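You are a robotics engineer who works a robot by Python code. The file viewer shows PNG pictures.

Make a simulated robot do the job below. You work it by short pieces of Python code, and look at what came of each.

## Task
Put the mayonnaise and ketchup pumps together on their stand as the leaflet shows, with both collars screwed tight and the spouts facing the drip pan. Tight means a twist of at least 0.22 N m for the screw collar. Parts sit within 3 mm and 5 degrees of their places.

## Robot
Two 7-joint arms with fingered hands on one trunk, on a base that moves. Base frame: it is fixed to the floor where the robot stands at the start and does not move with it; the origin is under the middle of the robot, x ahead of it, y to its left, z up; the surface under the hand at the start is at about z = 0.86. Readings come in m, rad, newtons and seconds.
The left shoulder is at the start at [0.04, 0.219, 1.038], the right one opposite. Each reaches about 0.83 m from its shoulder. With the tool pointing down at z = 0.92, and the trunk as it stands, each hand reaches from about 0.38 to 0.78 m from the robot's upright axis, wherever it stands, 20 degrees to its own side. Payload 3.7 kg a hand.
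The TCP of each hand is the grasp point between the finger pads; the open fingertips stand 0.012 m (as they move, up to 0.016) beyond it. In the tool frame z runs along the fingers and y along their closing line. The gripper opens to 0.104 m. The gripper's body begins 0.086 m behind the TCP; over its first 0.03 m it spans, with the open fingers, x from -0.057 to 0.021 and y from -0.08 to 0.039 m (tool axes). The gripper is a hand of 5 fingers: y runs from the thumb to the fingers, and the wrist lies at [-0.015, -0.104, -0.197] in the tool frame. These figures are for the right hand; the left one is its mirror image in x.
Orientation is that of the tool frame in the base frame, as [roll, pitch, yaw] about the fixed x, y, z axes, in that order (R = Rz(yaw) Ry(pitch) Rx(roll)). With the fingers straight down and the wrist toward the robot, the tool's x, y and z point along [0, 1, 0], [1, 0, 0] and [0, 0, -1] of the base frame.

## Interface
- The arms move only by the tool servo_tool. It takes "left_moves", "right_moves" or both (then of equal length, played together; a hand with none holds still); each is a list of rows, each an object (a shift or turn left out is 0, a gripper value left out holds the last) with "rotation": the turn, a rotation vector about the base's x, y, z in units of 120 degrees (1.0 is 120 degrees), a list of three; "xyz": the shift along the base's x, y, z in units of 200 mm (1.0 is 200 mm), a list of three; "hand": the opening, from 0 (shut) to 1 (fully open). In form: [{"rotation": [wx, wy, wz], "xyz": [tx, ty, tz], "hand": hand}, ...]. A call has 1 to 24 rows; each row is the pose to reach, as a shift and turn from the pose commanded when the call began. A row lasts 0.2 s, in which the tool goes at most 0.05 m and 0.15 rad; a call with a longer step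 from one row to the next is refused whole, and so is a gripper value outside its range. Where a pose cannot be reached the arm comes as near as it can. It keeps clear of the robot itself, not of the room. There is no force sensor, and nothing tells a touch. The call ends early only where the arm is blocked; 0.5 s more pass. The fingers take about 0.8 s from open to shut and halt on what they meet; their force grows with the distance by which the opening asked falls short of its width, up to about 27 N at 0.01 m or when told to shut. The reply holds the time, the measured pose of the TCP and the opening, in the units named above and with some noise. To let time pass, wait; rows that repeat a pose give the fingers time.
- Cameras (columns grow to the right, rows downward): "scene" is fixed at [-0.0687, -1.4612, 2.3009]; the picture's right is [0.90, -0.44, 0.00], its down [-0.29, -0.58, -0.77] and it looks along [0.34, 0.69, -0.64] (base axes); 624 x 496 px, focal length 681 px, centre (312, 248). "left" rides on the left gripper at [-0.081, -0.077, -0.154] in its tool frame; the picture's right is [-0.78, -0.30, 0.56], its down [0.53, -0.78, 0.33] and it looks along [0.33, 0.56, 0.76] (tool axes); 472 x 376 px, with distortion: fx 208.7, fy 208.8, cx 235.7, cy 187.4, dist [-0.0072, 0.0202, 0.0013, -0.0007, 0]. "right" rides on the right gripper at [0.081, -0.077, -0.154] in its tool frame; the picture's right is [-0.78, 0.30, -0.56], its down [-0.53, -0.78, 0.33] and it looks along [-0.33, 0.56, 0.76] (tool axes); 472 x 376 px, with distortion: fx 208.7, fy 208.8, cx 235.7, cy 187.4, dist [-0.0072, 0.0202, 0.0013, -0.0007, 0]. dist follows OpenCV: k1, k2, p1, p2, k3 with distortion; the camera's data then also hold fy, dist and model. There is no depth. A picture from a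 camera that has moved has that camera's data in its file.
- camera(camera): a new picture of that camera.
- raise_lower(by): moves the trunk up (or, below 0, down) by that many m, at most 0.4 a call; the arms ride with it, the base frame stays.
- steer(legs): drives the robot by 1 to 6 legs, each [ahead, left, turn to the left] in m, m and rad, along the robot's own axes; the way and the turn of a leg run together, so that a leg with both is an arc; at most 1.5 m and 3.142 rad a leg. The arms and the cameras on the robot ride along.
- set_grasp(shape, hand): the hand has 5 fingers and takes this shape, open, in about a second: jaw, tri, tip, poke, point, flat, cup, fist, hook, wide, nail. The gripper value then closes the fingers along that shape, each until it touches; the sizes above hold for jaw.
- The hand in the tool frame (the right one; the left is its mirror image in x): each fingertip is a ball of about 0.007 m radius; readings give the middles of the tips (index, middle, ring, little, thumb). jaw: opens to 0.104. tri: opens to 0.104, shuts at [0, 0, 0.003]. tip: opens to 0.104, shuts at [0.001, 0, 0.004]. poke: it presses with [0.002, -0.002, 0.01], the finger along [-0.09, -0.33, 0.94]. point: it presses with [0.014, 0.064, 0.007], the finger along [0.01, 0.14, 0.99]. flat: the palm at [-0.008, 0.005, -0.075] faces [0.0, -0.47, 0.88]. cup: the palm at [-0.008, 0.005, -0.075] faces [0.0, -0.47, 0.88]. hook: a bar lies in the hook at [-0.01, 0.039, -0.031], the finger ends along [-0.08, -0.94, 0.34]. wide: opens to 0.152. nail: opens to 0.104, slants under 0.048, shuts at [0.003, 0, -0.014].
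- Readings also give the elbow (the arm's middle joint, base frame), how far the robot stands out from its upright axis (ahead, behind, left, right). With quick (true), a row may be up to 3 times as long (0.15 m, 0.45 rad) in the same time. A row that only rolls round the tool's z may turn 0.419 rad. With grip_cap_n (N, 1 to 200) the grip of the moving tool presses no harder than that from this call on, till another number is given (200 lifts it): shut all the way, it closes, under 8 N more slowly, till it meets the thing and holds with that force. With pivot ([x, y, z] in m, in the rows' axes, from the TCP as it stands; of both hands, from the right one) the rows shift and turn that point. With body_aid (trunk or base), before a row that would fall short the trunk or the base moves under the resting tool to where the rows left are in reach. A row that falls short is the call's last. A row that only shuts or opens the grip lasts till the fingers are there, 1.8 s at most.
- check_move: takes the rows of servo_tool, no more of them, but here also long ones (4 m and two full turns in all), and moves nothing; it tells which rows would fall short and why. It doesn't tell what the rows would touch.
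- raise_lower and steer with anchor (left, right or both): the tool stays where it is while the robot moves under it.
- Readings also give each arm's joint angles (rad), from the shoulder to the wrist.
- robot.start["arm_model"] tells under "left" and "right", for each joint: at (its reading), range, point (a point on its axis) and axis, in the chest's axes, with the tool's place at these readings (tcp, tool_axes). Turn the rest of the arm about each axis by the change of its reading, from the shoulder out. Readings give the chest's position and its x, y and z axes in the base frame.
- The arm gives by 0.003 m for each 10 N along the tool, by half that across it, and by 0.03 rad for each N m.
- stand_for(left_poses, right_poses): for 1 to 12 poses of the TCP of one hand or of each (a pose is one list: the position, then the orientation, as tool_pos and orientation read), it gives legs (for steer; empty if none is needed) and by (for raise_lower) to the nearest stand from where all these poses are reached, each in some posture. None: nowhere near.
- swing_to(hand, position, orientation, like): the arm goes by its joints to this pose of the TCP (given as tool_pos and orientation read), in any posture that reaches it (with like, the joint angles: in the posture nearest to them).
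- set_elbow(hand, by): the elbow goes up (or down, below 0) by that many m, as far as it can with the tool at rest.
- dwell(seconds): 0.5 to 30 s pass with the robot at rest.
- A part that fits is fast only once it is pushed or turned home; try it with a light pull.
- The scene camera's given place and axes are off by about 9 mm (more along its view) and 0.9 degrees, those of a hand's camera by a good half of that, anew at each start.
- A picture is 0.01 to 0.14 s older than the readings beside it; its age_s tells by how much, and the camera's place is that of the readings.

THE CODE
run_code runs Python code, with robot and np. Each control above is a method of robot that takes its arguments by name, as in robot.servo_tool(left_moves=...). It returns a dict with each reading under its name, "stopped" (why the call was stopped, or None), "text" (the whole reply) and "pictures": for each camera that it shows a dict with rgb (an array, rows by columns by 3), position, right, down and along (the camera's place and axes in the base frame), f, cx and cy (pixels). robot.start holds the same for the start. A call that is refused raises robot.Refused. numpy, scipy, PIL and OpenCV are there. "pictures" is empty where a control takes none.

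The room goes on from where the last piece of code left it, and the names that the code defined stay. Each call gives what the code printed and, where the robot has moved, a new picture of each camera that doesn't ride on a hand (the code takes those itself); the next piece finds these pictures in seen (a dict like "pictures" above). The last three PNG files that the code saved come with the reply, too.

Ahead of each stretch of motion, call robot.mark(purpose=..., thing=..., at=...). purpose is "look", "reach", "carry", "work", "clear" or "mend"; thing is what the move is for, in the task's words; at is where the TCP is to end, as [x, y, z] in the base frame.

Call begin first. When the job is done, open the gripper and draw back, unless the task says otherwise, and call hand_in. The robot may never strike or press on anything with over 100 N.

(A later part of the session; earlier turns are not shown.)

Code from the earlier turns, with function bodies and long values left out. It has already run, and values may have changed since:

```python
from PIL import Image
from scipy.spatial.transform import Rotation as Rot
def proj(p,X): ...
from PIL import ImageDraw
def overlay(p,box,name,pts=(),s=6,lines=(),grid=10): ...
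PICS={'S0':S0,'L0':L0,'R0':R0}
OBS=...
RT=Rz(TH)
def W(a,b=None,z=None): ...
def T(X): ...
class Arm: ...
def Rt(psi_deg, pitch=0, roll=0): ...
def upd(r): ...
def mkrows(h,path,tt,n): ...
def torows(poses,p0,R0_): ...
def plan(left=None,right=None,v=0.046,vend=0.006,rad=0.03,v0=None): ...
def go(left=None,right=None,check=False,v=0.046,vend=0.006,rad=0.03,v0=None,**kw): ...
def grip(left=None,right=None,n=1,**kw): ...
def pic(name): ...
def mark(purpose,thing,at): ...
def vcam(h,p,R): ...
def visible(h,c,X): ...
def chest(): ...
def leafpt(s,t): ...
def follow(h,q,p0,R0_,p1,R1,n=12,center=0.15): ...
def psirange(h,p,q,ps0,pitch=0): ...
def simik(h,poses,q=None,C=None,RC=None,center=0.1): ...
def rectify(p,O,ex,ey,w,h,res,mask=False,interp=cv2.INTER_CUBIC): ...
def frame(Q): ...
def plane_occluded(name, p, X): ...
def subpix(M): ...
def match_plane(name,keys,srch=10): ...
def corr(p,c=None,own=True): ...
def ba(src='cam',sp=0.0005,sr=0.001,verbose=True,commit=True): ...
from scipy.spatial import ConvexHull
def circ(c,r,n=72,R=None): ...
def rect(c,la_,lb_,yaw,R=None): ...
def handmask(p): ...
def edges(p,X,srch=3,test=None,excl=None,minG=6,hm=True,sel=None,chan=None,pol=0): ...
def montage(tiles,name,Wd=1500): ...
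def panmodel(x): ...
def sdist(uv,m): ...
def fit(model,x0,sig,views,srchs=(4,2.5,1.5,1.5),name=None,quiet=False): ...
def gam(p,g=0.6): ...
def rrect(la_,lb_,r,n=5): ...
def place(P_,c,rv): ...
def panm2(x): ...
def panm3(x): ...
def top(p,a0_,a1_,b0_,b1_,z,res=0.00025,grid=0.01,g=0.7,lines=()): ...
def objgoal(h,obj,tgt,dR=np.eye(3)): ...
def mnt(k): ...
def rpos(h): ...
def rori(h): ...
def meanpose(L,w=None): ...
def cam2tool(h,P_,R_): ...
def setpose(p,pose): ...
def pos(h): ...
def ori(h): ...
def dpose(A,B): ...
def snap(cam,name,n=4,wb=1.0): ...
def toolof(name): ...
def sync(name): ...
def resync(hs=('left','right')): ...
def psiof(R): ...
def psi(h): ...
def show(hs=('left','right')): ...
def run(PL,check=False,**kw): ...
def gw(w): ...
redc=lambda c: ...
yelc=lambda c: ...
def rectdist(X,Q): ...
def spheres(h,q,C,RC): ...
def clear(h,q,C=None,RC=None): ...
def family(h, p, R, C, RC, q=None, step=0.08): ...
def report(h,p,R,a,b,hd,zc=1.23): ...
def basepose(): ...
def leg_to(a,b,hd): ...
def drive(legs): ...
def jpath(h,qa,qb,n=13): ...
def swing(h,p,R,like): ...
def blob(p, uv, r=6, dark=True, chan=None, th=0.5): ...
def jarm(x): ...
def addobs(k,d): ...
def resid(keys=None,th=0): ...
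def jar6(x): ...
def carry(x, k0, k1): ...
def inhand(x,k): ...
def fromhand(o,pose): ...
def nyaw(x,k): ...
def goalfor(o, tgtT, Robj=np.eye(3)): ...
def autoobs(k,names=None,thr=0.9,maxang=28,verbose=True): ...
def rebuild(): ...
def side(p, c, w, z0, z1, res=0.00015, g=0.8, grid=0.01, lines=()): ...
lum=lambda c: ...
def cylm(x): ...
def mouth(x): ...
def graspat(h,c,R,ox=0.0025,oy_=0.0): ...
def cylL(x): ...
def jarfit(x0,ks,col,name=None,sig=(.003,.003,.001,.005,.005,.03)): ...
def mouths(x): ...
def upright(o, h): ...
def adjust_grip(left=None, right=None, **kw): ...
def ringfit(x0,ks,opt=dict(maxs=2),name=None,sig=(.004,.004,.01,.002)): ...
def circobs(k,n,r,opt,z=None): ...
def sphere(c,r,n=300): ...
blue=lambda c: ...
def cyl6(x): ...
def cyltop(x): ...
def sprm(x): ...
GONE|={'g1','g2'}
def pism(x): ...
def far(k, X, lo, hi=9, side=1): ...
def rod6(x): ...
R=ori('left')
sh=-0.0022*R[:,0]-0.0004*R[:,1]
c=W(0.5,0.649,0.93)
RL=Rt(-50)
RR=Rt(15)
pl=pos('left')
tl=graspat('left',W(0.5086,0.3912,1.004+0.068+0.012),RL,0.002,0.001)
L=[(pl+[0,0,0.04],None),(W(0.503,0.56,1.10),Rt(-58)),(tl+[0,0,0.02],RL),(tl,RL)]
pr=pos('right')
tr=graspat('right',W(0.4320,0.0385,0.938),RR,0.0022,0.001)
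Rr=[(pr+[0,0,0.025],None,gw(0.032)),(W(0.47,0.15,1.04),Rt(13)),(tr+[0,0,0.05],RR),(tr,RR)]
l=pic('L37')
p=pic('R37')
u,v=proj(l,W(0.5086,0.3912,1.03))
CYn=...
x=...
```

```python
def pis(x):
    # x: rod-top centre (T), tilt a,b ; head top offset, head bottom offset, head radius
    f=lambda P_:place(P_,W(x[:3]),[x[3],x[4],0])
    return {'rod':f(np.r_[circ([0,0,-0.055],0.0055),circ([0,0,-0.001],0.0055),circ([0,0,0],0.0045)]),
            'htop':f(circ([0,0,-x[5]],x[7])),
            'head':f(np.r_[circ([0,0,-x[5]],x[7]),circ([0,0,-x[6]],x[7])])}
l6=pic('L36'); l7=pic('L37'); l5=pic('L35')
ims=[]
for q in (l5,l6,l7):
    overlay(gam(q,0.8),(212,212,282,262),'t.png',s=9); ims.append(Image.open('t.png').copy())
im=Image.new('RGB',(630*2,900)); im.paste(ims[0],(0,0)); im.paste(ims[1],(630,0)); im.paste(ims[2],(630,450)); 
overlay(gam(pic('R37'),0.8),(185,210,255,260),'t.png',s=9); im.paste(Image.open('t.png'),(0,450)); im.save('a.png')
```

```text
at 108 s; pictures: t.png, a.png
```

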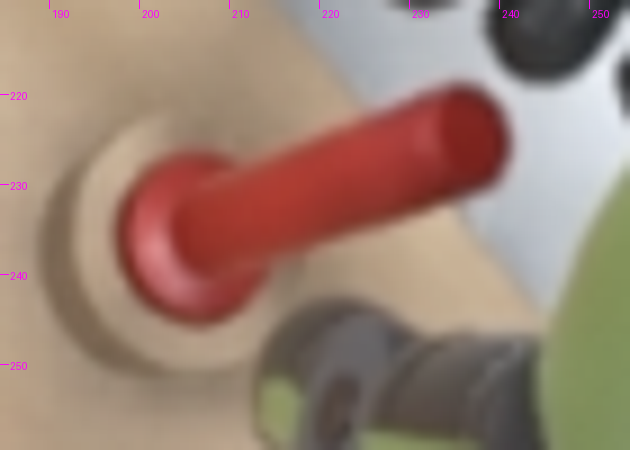

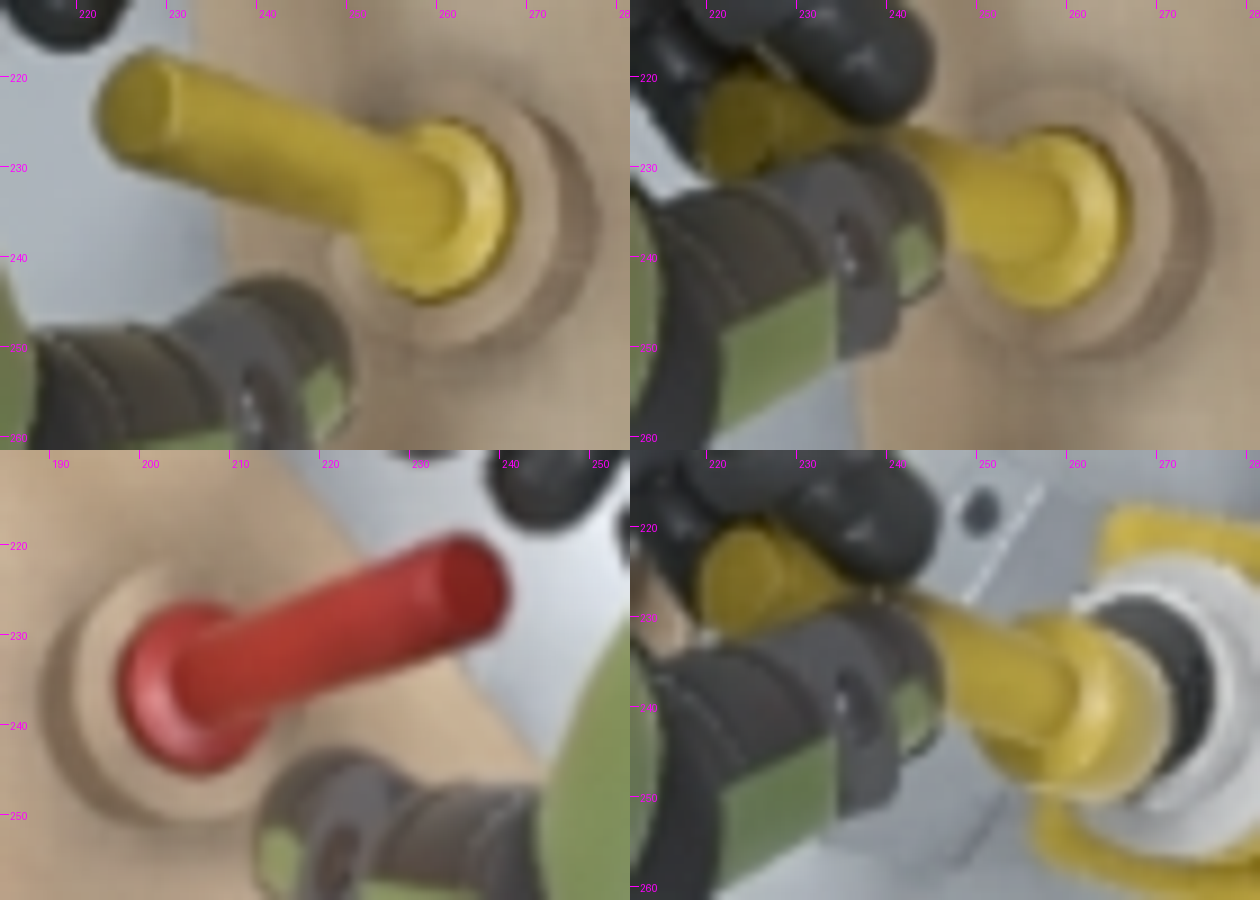

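```python
x5=fit(pis,[0.5,0.6485,0.9449,0,0,0.062,0.075,0.0105],[.002,.002,.0003,.003,.003,.004,.004,.001],[(l5,'rod',dict(maxs=3,minG=5,chan=yelc,pol=1,sel=lambda c,n:c[0]<250)),(l5,'htop',dict(maxs=2,minG=5,chan=yelc,pol=1,sel=lambda c,n:n[0]>-0.3))],name='a.png')
o5=inhand(np.r_[x5[:5],0],'L35'); print(o5[0])
x0=fromhand((np.array([0.002,0.000,-0.0067]),o5[1]),toolof('L37'))
def pis_(x): return pis(x)
x7=fit(pis,np.r_[x0[:3],0,0,x5[5],0.077,x5[7]],[.002,.002,.0005,.08,.08,.0002,.004,.0005],[(l7,'rod',dict(maxs=3,minG=4,chan=yelc,pol=1,hm=False,sel=lambda c,n:(c[0]<223 and 221<c[1]<231) or (246<c[0]<252 and n[1]<0) or (247<c[0]<250))),(l7,'head',dict(maxs=3,minG=4,chan=yelc,pol=1,hm=False,sel=lambda c,n:c[0]>251))],name='b.png')
o7=inhand(np.r_[x7[:5],0],'L37'); print(o7[0], np.rad2deg(x7[3:5]))
hb=W(x7[:3])+RT@Rot.from_rotvec([x7[3],x7[4],0]).as_matrix()@[0,0,-x7[6]]; print('head bottom',T(hb),'bore',CYn)
```

```text
fit [ 0.5     0.6485  0.9449 -0.0006  0.0001  0.0602  0.075   0.0102] 
 +- [0.0003 0.0001 0.0003 0.0025 0.0029 0.0008 0.004  0.0002]
   [('L35', 'rod', 64, 0.1), ('L35', 'htop', 32, 0.06)]
[ 0.      0.0005 -0.0067]
fit [0.5099 0.3919 1.0901 0.0454 0.0247 0.0602 0.0746 0.01  ] 
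 +- [0.0005 0.0003 0.0005 0.006  0.0103 0.0002 0.0014 0.0002]
   [('L37', 'rod', 21, 0.07), ('L37', 'head', 53, 0.16)]
[ 0.0039  0.0005 -0.0068] [2.6021 1.4159]
head bottom [0.5081 0.3953 1.0156] bore [0.509  0.3905 1.0041]
at 108 s; pictures: a.png, b.png
```

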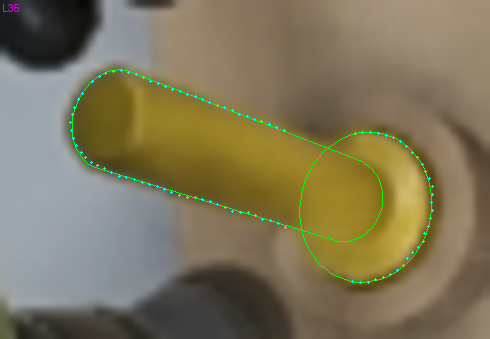

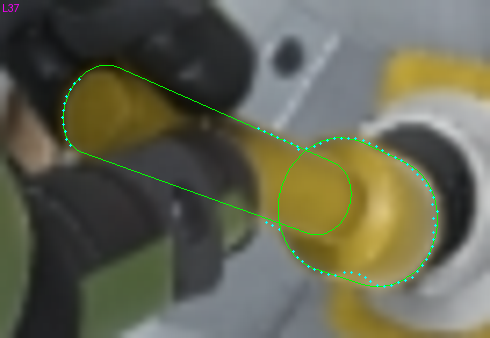

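```python
sync('L37')
oP=upright(o7,'left')
pg,Rg=goalfor(oP,[CYn[0],CYn[1],1.004+0.0746+0.004])
print(T(pg),psiof(Rg))
mark('carry','yellow piston',pg+[0,0,-0.025])
go(left=[(pg,Rg)],v=0.008,vend=0.003,v0=0.003)
show(['left']); l=snap('left','L38')
CYn=fit(cyltop,CYn,[.003,.003,.0005],[(l,'fl',dict(maxs=3,minG=5,chan=yelc,pol=-1,sel=lambda c,n:n[0]>-0.2))])
x0=fromhand(o7,toolof('L38'))
x8=fit(pis,np.r_[x0[:5],x7[5:]],[.001,.001,.0005,.03,.03,.0002,.0005,.0005],[(l,'rod',dict(maxs=3,minG=4,chan=yelc,pol=1,hm=False,sel=lambda c,n:(c[0]<223 and 221<c[1]<231) or (246<c[0]<252 and n[1]<0) or (247<c[0]<250))),(l,'head',dict(maxs=3,minG=4,chan=yelc,pol=1,hm=False,sel=lambda c,n:c[0]>251))],name='b.png')
hb=W(x8[:3])+RT@Rot.from_rotvec([x8[3],x8[4],0]).as_matrix()@[0,0,-x8[6]]; print('head bottom',T(hb),'bore',CYn)
u,v=proj(l,W(0.5086,0.3912,1.02)); overlay(gam(l,0.8),(int(u-45),int(v-35),int(u+45),int(v+35)),'a.png',lines=[circ(W(CYn),0.012)],s=10)
```

```text
[0.5059 0.3882 1.0758] -50.117674679433115
left T [0.5056 0.3892 1.0761] psi -50.18 tilt [ 1.33 -2.22] read-cmd [-0.3  1.   0.3] [ 5.  0. -1.] w 0.0007 elb [0.276 0.722 1.348] q [ 2.01  0.48 -2.06  1.65  1.8  -0.6   0.25]
t 108.6 base [-0.027   0.3709] hd 0.0 chest z 1.2283
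L38 cam-cmd [-0.7  0.1  0.3] [ 3.  1. -2.] read-cmd [-0.3  1.   0.3] [ 5.  0. -1.]
fit [0.5093 0.3903 1.0042] 
 +- [0.0002 0.0002 0.0005]
   [('L38', 'fl', 57, 0.09)]
fit [ 0.5092  0.3908  1.0829  0.008  -0.0103  0.0602  0.0745  0.0101] 
 +- [0.0005 0.0003 0.0005 0.0054 0.0062 0.0002 0.0005 0.0001]
   [('L38', 'rod', 20, 0.08), ('L38', 'head', 51, 0.12)]
head bottom [0.51   0.3914 1.0084] bore [0.5093 0.3903 1.0042]
at 109 s; pictures: scene, b.png, a.png
```

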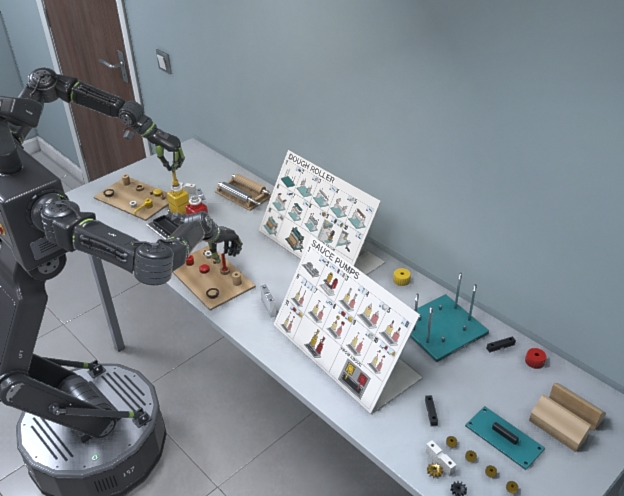

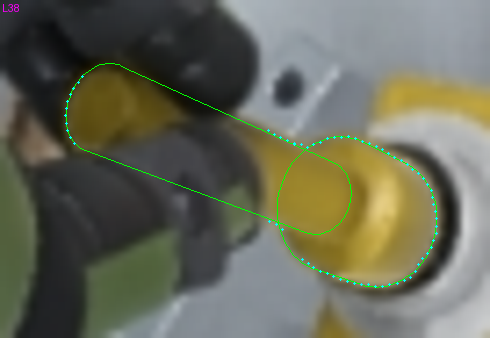

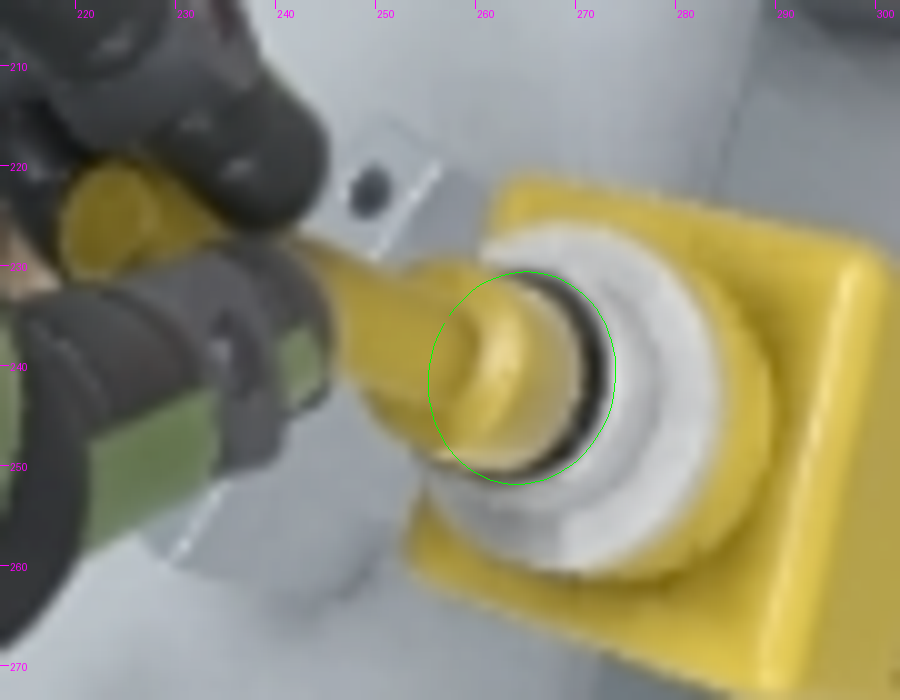

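```python
d=RT@np.array([-0.0006,-0.001,0]); p1=pos('left')+d+[0,0,-0.002]; p2=p1+[0,0,-0.034]
mark('carry','yellow piston',p2)
go(left=[(p1,None),(p2,None)],v=0.008,vend=0.003,rad=0.001,v0=0.002)
show(['left']); l=snap('left','L39')
CYn=fit(cyltop,CYn,[.003,.003,.0005],[(l,'fl',dict(maxs=3,minG=5,chan=yelc,pol=-1,sel=lambda c,n:n[0]>-0.2))])
x0=fromhand(inhand(np.r_[x8[:5],0],'L38'),toolof('L39')); print(x0)
u,v=proj(l,W(0.5086,0.3912,1.02)); M=pis(np.r_[x0[:5],x8[5:]]); 
def hull(p,X):
    uv=proj(p,X); i=ConvexHull(uv).vertices; return X[np.r_[i,i[0]]]
overlay(gam(l,0.8),(int(u-45),int(v-35),int(u+45),int(v+35)),'a.png',lines=[circ(W(CYn),0.012),hull(l,M['rod'])],s=10)
```

```text
left T [0.5055 0.3862 1.0449] psi -50.30 tilt [ 1.73 -2.63] read-cmd [ 0.2 -1.   5.1] [-2. -7. -3.] w 0.0007 elb [0.286 0.716 1.334] q [ 1.98  0.45 -2.12  1.66  1.73 -0.52  0.3 ]
t 110.1 base [-0.027   0.3709] hd 0.0 chest z 1.2269
L39 cam-cmd [-0.  -0.6  4.3] [-3. -7. -2.] read-cmd [ 0.2 -1.   5.1] [-2. -7. -3.]
fit [0.5076 0.3902 1.0042] 
 +- [0.0003 0.0001 0.0005]
   [('L39', 'fl', 62, 0.06)]
[ 0.509   0.3889  1.0499  0.0037 -0.0152 -0.0005]
at 110 s; pictures: scene, a.png
```

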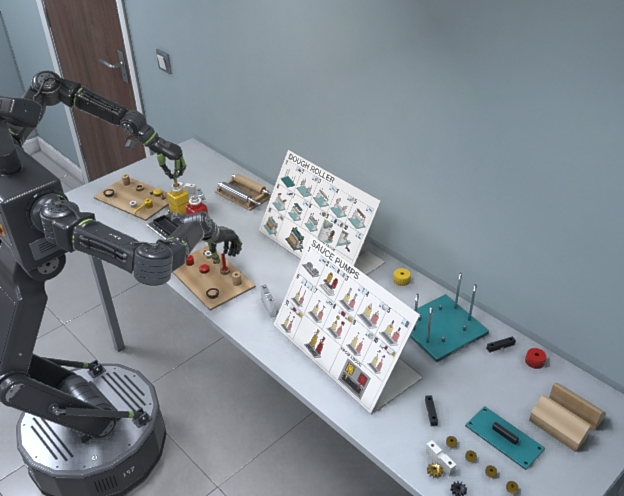

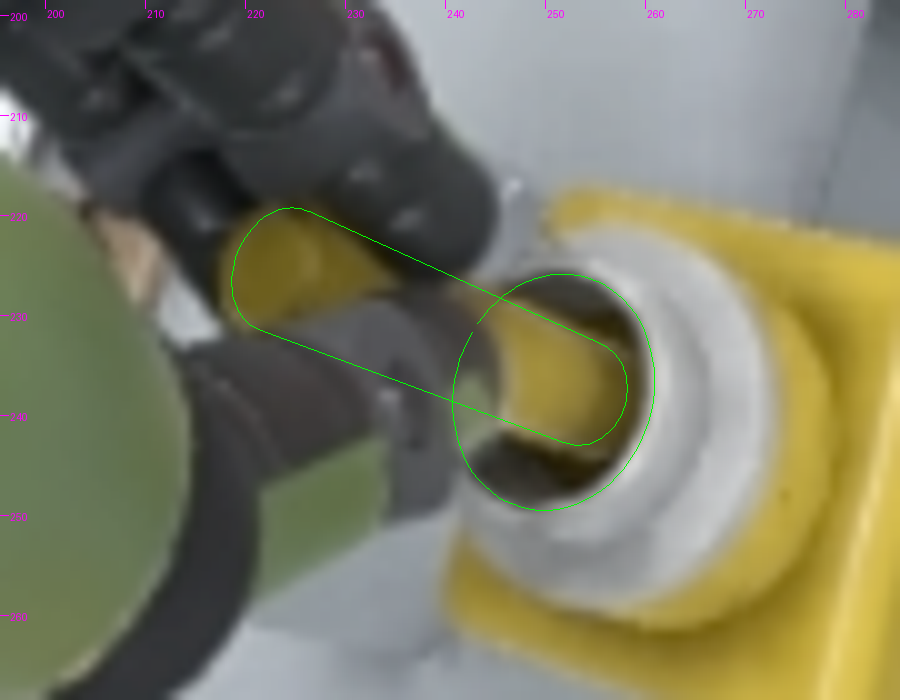

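```python
mark('clear','yellow piston',pos('left')+[0,0,0.004])
adjust_grip(left=(np.array([0,0,0.0045]),0,gw(0.03)),right=(np.zeros(3),gw(0.022),0),grip_cap_n=10)
show(); l=snap('left','L40'); p=snap('right','R40')
CYn=fit(cyltop,CYn,[.003,.003,.0005],[(l,'fl',dict(maxs=3,minG=5,chan=yelc,pol=-1,sel=lambda c,n:n[0]>-0.2))])
x=fit(rod6,[CYn[0],CYn[1],1.052,0,0],[.003,.003,.003,.05,.05],[(l,'rod',dict(maxs=3,minG=4,chan=yelc,pol=1,sel=lambda c,n:c[0]<254))],name='b.png')
u,v=proj(l,W(0.5086,0.3912,1.02))
overlay(gam(l,0.8),(int(u-45),int(v-35),int(u+45),int(v+35)),'a.png',lines=[circ(W(CYn),0.012)],s=10)
overlay(gam(p,0.8),(185,205,255,260),'c.png',s=9)
```

```text
left T [0.5048 0.3878 1.0445] psi -50.29 tilt [ 1.23 -2.38] read-cmd [-0.4  0.7  0.2] [ 2.  2. -3.] w 0.0303 elb [0.286 0.716 1.334] q [ 1.98  0.45 -2.12  1.66  1.74 -0.52  0.3 ]
right T [0.4303 0.0402 0.9382] psi 15.00 tilt [-0.17  0.07] read-cmd [-0.1 -0.2  0.2] [1. 3. 0.] w 0.0045 elb [ 0.094 -0.153  1.217] q [ 1.5   1.37 -1.81  2.   -2.06  0.72 -2.56]
t 111.8 base [-0.027   0.3709] hd 0.0 chest z 1.2267
L40 cam-cmd [ 0.7 -0.3 -0.1] [ 0. -1. -1.] read-cmd [-0.4  0.7  0.2] [ 2.  2. -3.]
R40 cam-cmd [1.3 0.2 0.9] [ 1.  2. -3.] read-cmd [-0.1 -0.2  0.2] [1. 3. 0.]
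fit [0.5085 0.3896 1.0043] 
 +- [0.0003 0.0001 0.0005]
   [('L40', 'fl', 61, 0.07)]
fit [0.5065 0.3893 1.0556 0.0013 0.0365] 
 +- [0.0014 0.0002 0.0015 0.0072 0.0448]
   [('L40', 'rod', 73, 0.13)]
at 112 s; pictures: scene, b.png, a.png, c.png
```

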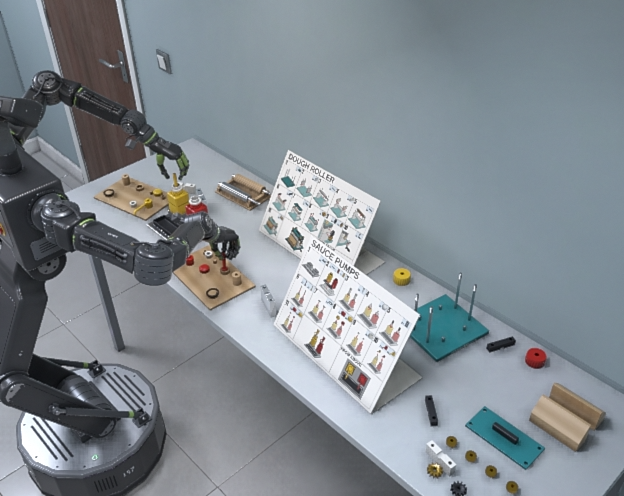

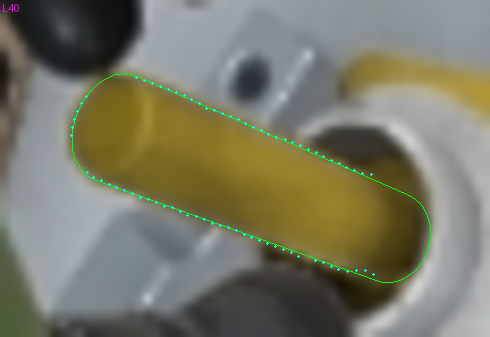

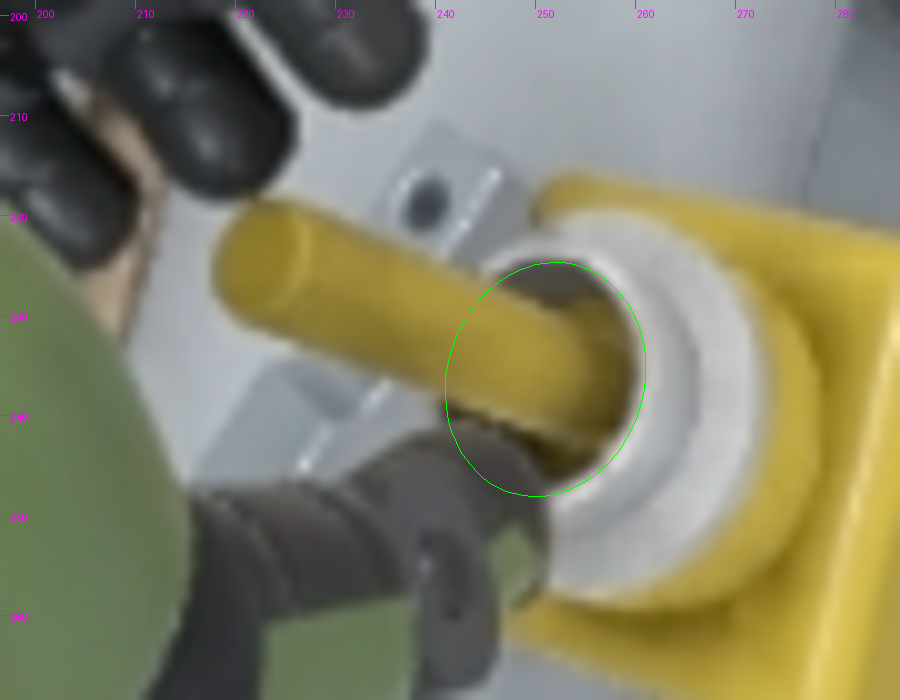

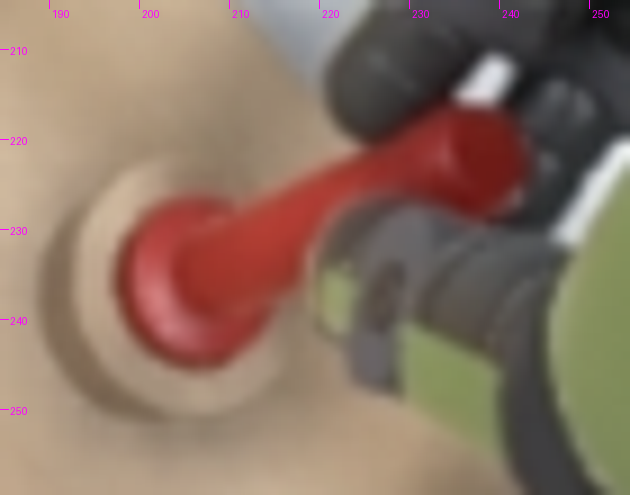

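```python
tiles=[]
for nm,c in [('L35',(0.3983,0.6969)),('L36',(0.3983,0.6969)),('R37',(0.3364,-0.0221)),('L37',(0.3364,-0.0221))]:
    q=pic(nm); tiles.append(side(q,W(c[0],c[1],0)[:2],0.07,0.845,0.915,res=0.00014))
montage(tiles,'a.png')
print([k for k in PICS])
print({k:list(OBS[k]) for k in ('ygasket','rgasket') if k in OBS})
```

```text
['S0', 'L0', 'R0', 'L1', 'R1', 'S1', 'L2', 'L3', 'L4', 'S4', 'L5', 'L6', 'S6', 'L7', 'R7', 'S7', 'L8', 'R8', 'S8', 'L9', 'R9', 'L10', 'R10', 'L11', 'R11', 'L12', 'R12', 'S12', 'L13', 'R13', 'L14', 'R14', 'L15', 'R15', 'S15', 'L16', 'R16', 'L17', 'L18', 'R18', 'L19', 'R19', 'L20', 'R20', 'L21', 'R21', 'S21', 'R22', 'L22', 'S22', 'L23', 'R23', 'L24', 'R24', 'L25', 'R25', 'L26', 'R26', 'L27', 'R27', 'L28', 'R28', 'L29', 'R29', 'L30', 'R30', 'L31', 'R31', 'L32', 'L33', 'R33', 'L34', 'R34', 'R35', 'L35', 'R36', 'L36', 'R37', 'L37', 'L38', 'L39', 'L40', 'R40']
{'ygasket': ['L12', 'S0', 'L15', 'L21', 'L22', 'L28', 'L34'], 'rgasket': ['R12', 'R0', 'R13', 'R18']}
at 112 s; pictures: a.png
```

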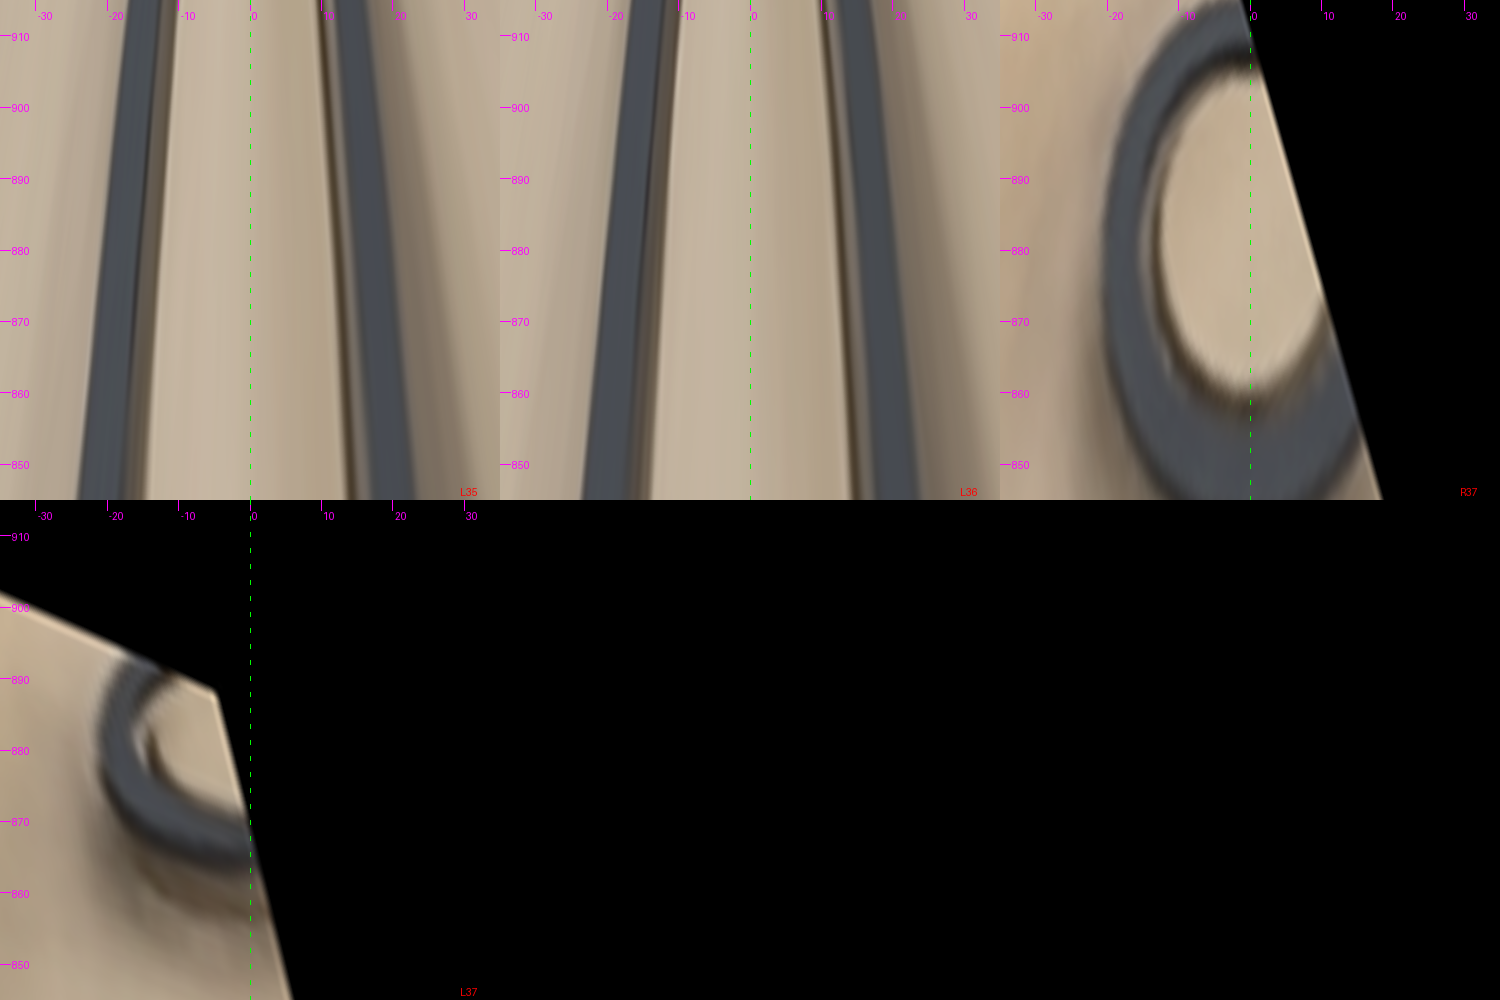

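```python
def views_of(cT,maxd=0.5,w=0.032,minpx=12,names=None):
    X=W(cT); out=[]
    for k in (names or PICS):
        if PICS[k]['cam']=='scene': continue
        q=pic(k); d=X-q['position']; dist=d@q['along']
        if dist<0.05 or np.linalg.norm(d)>maxd or np.linalg.norm(d)>1.7*dist: continue
        u,v=proj(q,X); r=w*209/dist
        if not(r*0.5<u<471-r*0.5 and r*0.5<v<375-r*0.5): continue
        if handmask(q)[int(v),int(u)]: continue
        out.append((k,u,v,r,np.linalg.norm(d),np.rad2deg(np.arcsin(-d[2]/np.linalg.norm(d)))))
    return out
def sheet(cT,name,vs,size=300,g=0.8,ncol=5):
    tiles=[]
    for k,u,v,r,d,el in vs:
        q=gam(pic(k),g); im=Image.fromarray(q['rgb']).crop((int(u-r),int(v-r),int(u+r),int(v+r))).resize((size,size),Image.BICUBIC)
        ImageDraw.Draw(im).text((2,2),'%s d%.2f el%d'%(k,d,el),fill=(255,0,255)); tiles.append(im)
    n=len(tiles); im=Image.new('RGB',(size*min(n,ncol),size*((n+ncol-1)//ncol)))
    for i,t in enumerate(tiles): im.paste(t,((i%ncol)*size,(i//ncol)*size))
    im.save(name)
vy=views_of((0.3983,0.6969,0.882)); vr=views_of((0.3364,-0.0221,0.882),0.62)
print([(k,round(d,2),int(e)) for k,u,v,r,d,e in vy]); print([(k,round(d,2),int(e)) for k,u,v,r,d,e in vr])
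sheet(None,'a.png',sorted(vy,key=lambda a:a[5])[:15]); sheet(None,'b.png',sorted(vr,key=lambda a:a[5])[:15])
```

```text
[('L15', np.float64(0.31), 77), ('L16', np.float64(0.27), 76), ('L17', np.float64(0.27), 75), ('L21', np.float64(0.2), 69), ('L22', np.float64(0.2), 69), ('L23', np.float64(0.17), 64), ('L24', np.float64(0.17), 64), ('L25', np.float64(0.18), 66), ('L28', np.float64(0.23), 60), ('L29', np.float64(0.2), 55), ('L30', np.float64(0.2), 55), ('L34', np.float64(0.21), 86), ('L35', np.float64(0.21), 86), ('L36', np.float64(0.21), 85)]
[('R0', np.float64(0.37), 79), ('L7', np.float64(0.54), 56), ('R12', np.float64(0.57), 65), ('R13', np.float64(0.57), 65), ('R14', np.float64(0.57), 65), ('R18', np.float64(0.32), 76), ('R19', np.float64(0.28), 74), ('R20', np.float64(0.28), 74)]
at 112 s; pictures: a.png, b.png
```

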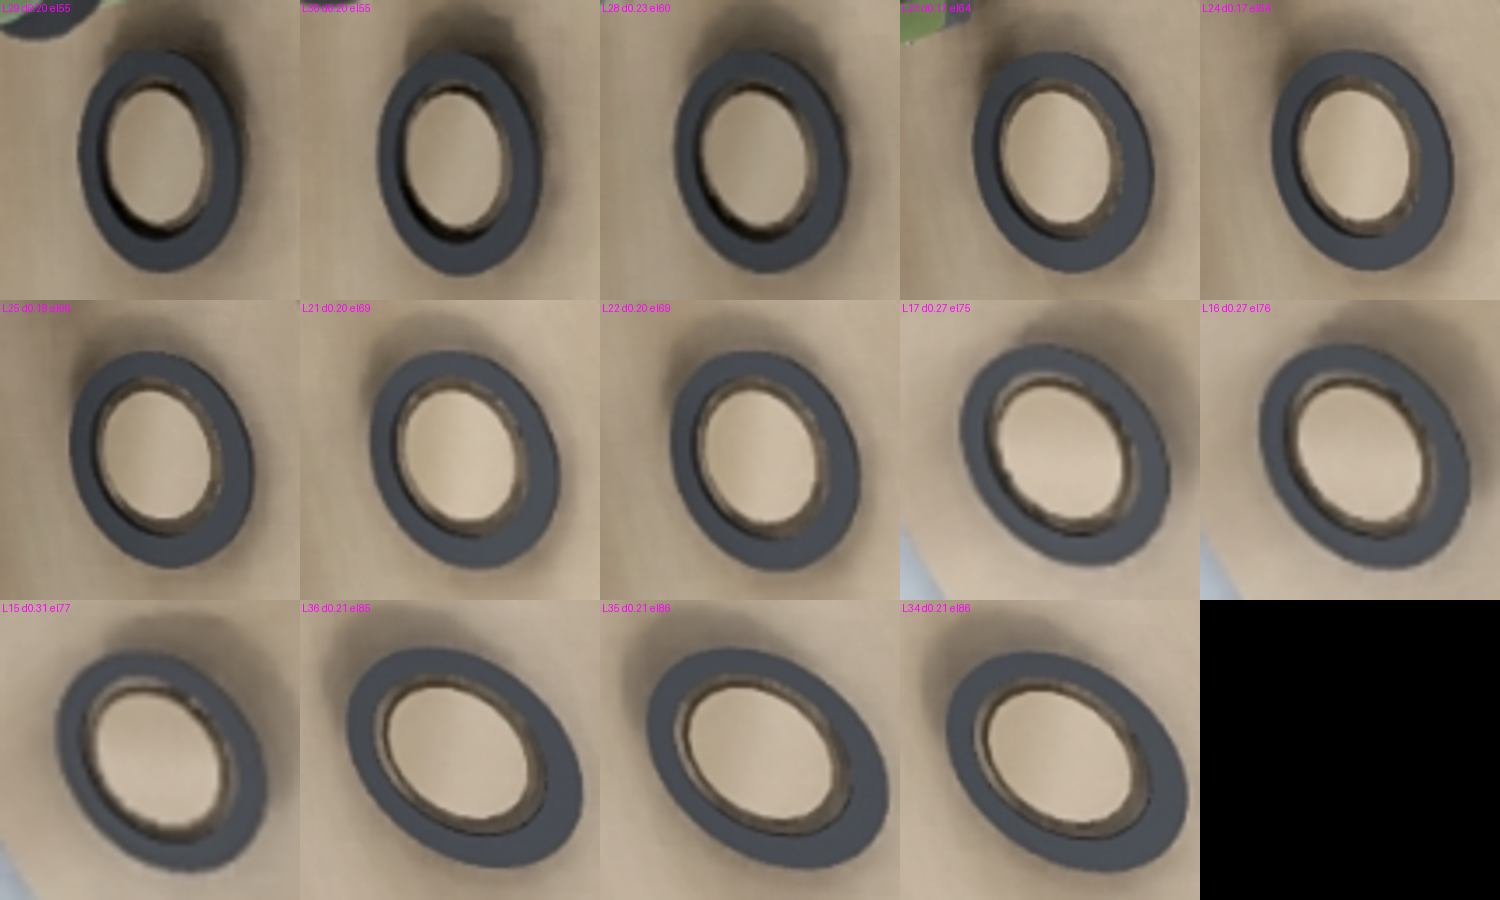

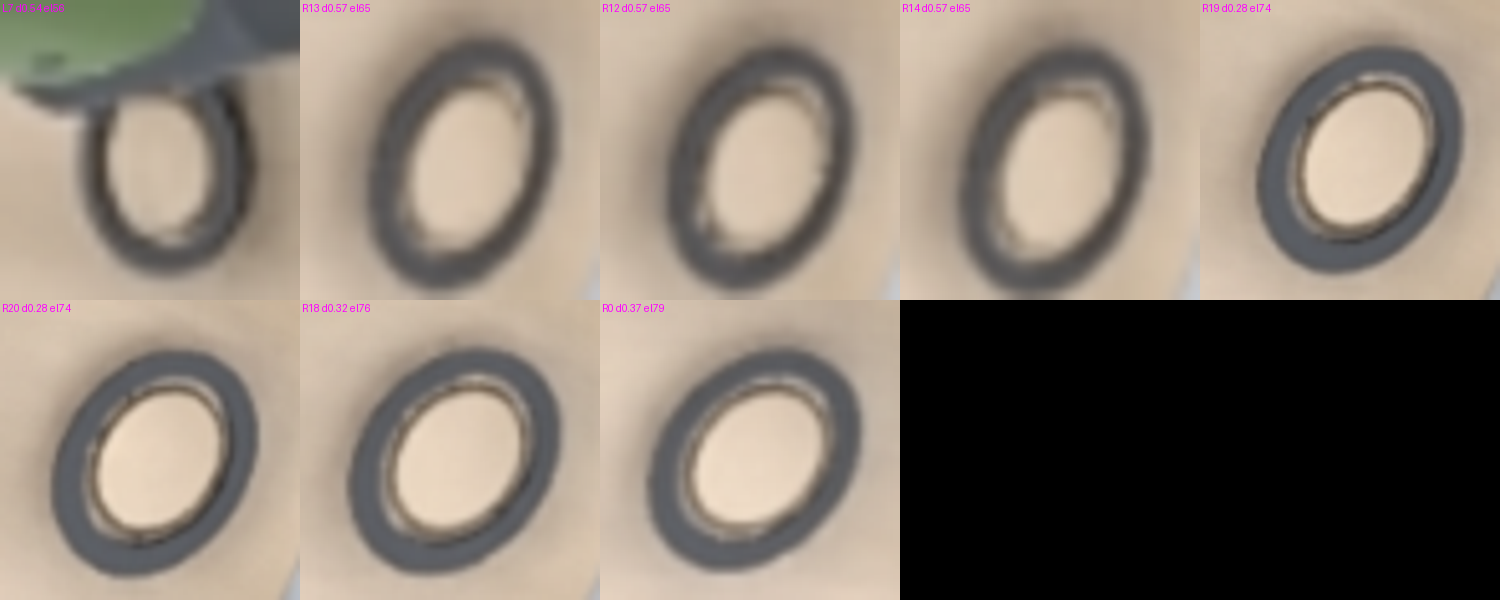

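```python
def gask(x):
    # a,b,ztop,rout,thick,rboss,zboss,ab,bb
    return {'out':np.r_[circ(W(x[0],x[1],x[2]),x[3]),circ(W(x[0],x[1],x[2]-x[4]),x[3])],'boss':circ(W(x[7],x[8],x[6]),x[5])}
V=[]
for k in ('L29','L30','L28','L23','L25','L21','L17','L35','L36'):
    q=pic(k); V+=[(q,'out',dict(maxs=3,minG=6,chan=lum,pol=-1)),(q,'boss',dict(maxs=2,minG=6,chan=lum,pol=1))]
xg=fit(gask,[0.3983,0.6969,0.882,0.02,0.003,0.012,0.883,0.3983,0.6969],[.003,.003,.003,.002,.002,.002,.003,.003,.003],V,name='a.png')
V=[]
for k in ('R0','R18','R19','R20','R37','L37','L38'):
    q=pic(k); V+=[(q,'out',dict(maxs=3,minG=6,chan=lum,pol=-1)),(q,'boss',dict(maxs=2,minG=6,chan=lum,pol=1))]
xgr=fit(gask,np.r_[0.3364,-0.0221,xg[2:7],0.3364,-0.0221],[.003,.003,.001,.002,.002,.002,.001,.003,.003],V,name='b.png')
```

```text
fit [0.3977 0.6967 0.8834 0.0202 0.0034 0.012  0.8829 0.3977 0.6968] 
 +- [0.     0.     0.0001 0.     0.0002 0.     0.0001 0.0001 0.    ]
   [('L29', 'out', 136, 0.21), ('L29', 'boss', 93, 0.18), ('L30', 'out', 145, 0.41), ('L30', 'boss', 94, 0.61), ('L28', 'out', 136, 0.11), ('L28', 'boss', 84, 0.12), ('L23', 'out', 182, 0.23), ('L23', 'boss', 111, 0.31), ('L25', 'out', 181, 0.09), ('L25', 'boss', 100, 0.12), ('L21', 'out', 165, 0.34), ('L21', 'boss', 94, 0.34), ('L17', 'out', 139, 1.08), ('L17', 'boss', 82, 0.98), ('L35', 'out', 206, 0.31), ('L35', 'boss', 121, 0.48), ('L36', 'out', 205, 0.58), ('L36', 'boss', 121, 0.64)]
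fit [ 0.3366 -0.0236  0.8833  0.0203  0.0043  0.0121  0.8823  0.3365 -0.0236] 
 +- [0.0001 0.0001 0.0004 0.0001 0.0004 0.0001 0.0004 0.0001 0.0002]
   [('R0', 'out', 105, 0.45), ('R0', 'boss', 62, 0.4), ('R18', 'out', 120, 0.31), ('R18', 'boss', 71, 0.31), ('R19', 'out', 135, 0.59), ('R19', 'boss', 79, 0.51), ('R20', 'out', 134, 0.24), ('R20', 'boss', 79, 0.23), ('R37', 'out', 97, 0.17), ('R37', 'boss', 63, 0.21), ('L37', 'out', 32, 0.29), ('L37', 'boss', 15, 0.93), ('L38', 'out', 44, 0.12), ('L38', 'boss', 18, 0.58)]
at 112 s; pictures: a.png, b.png
```

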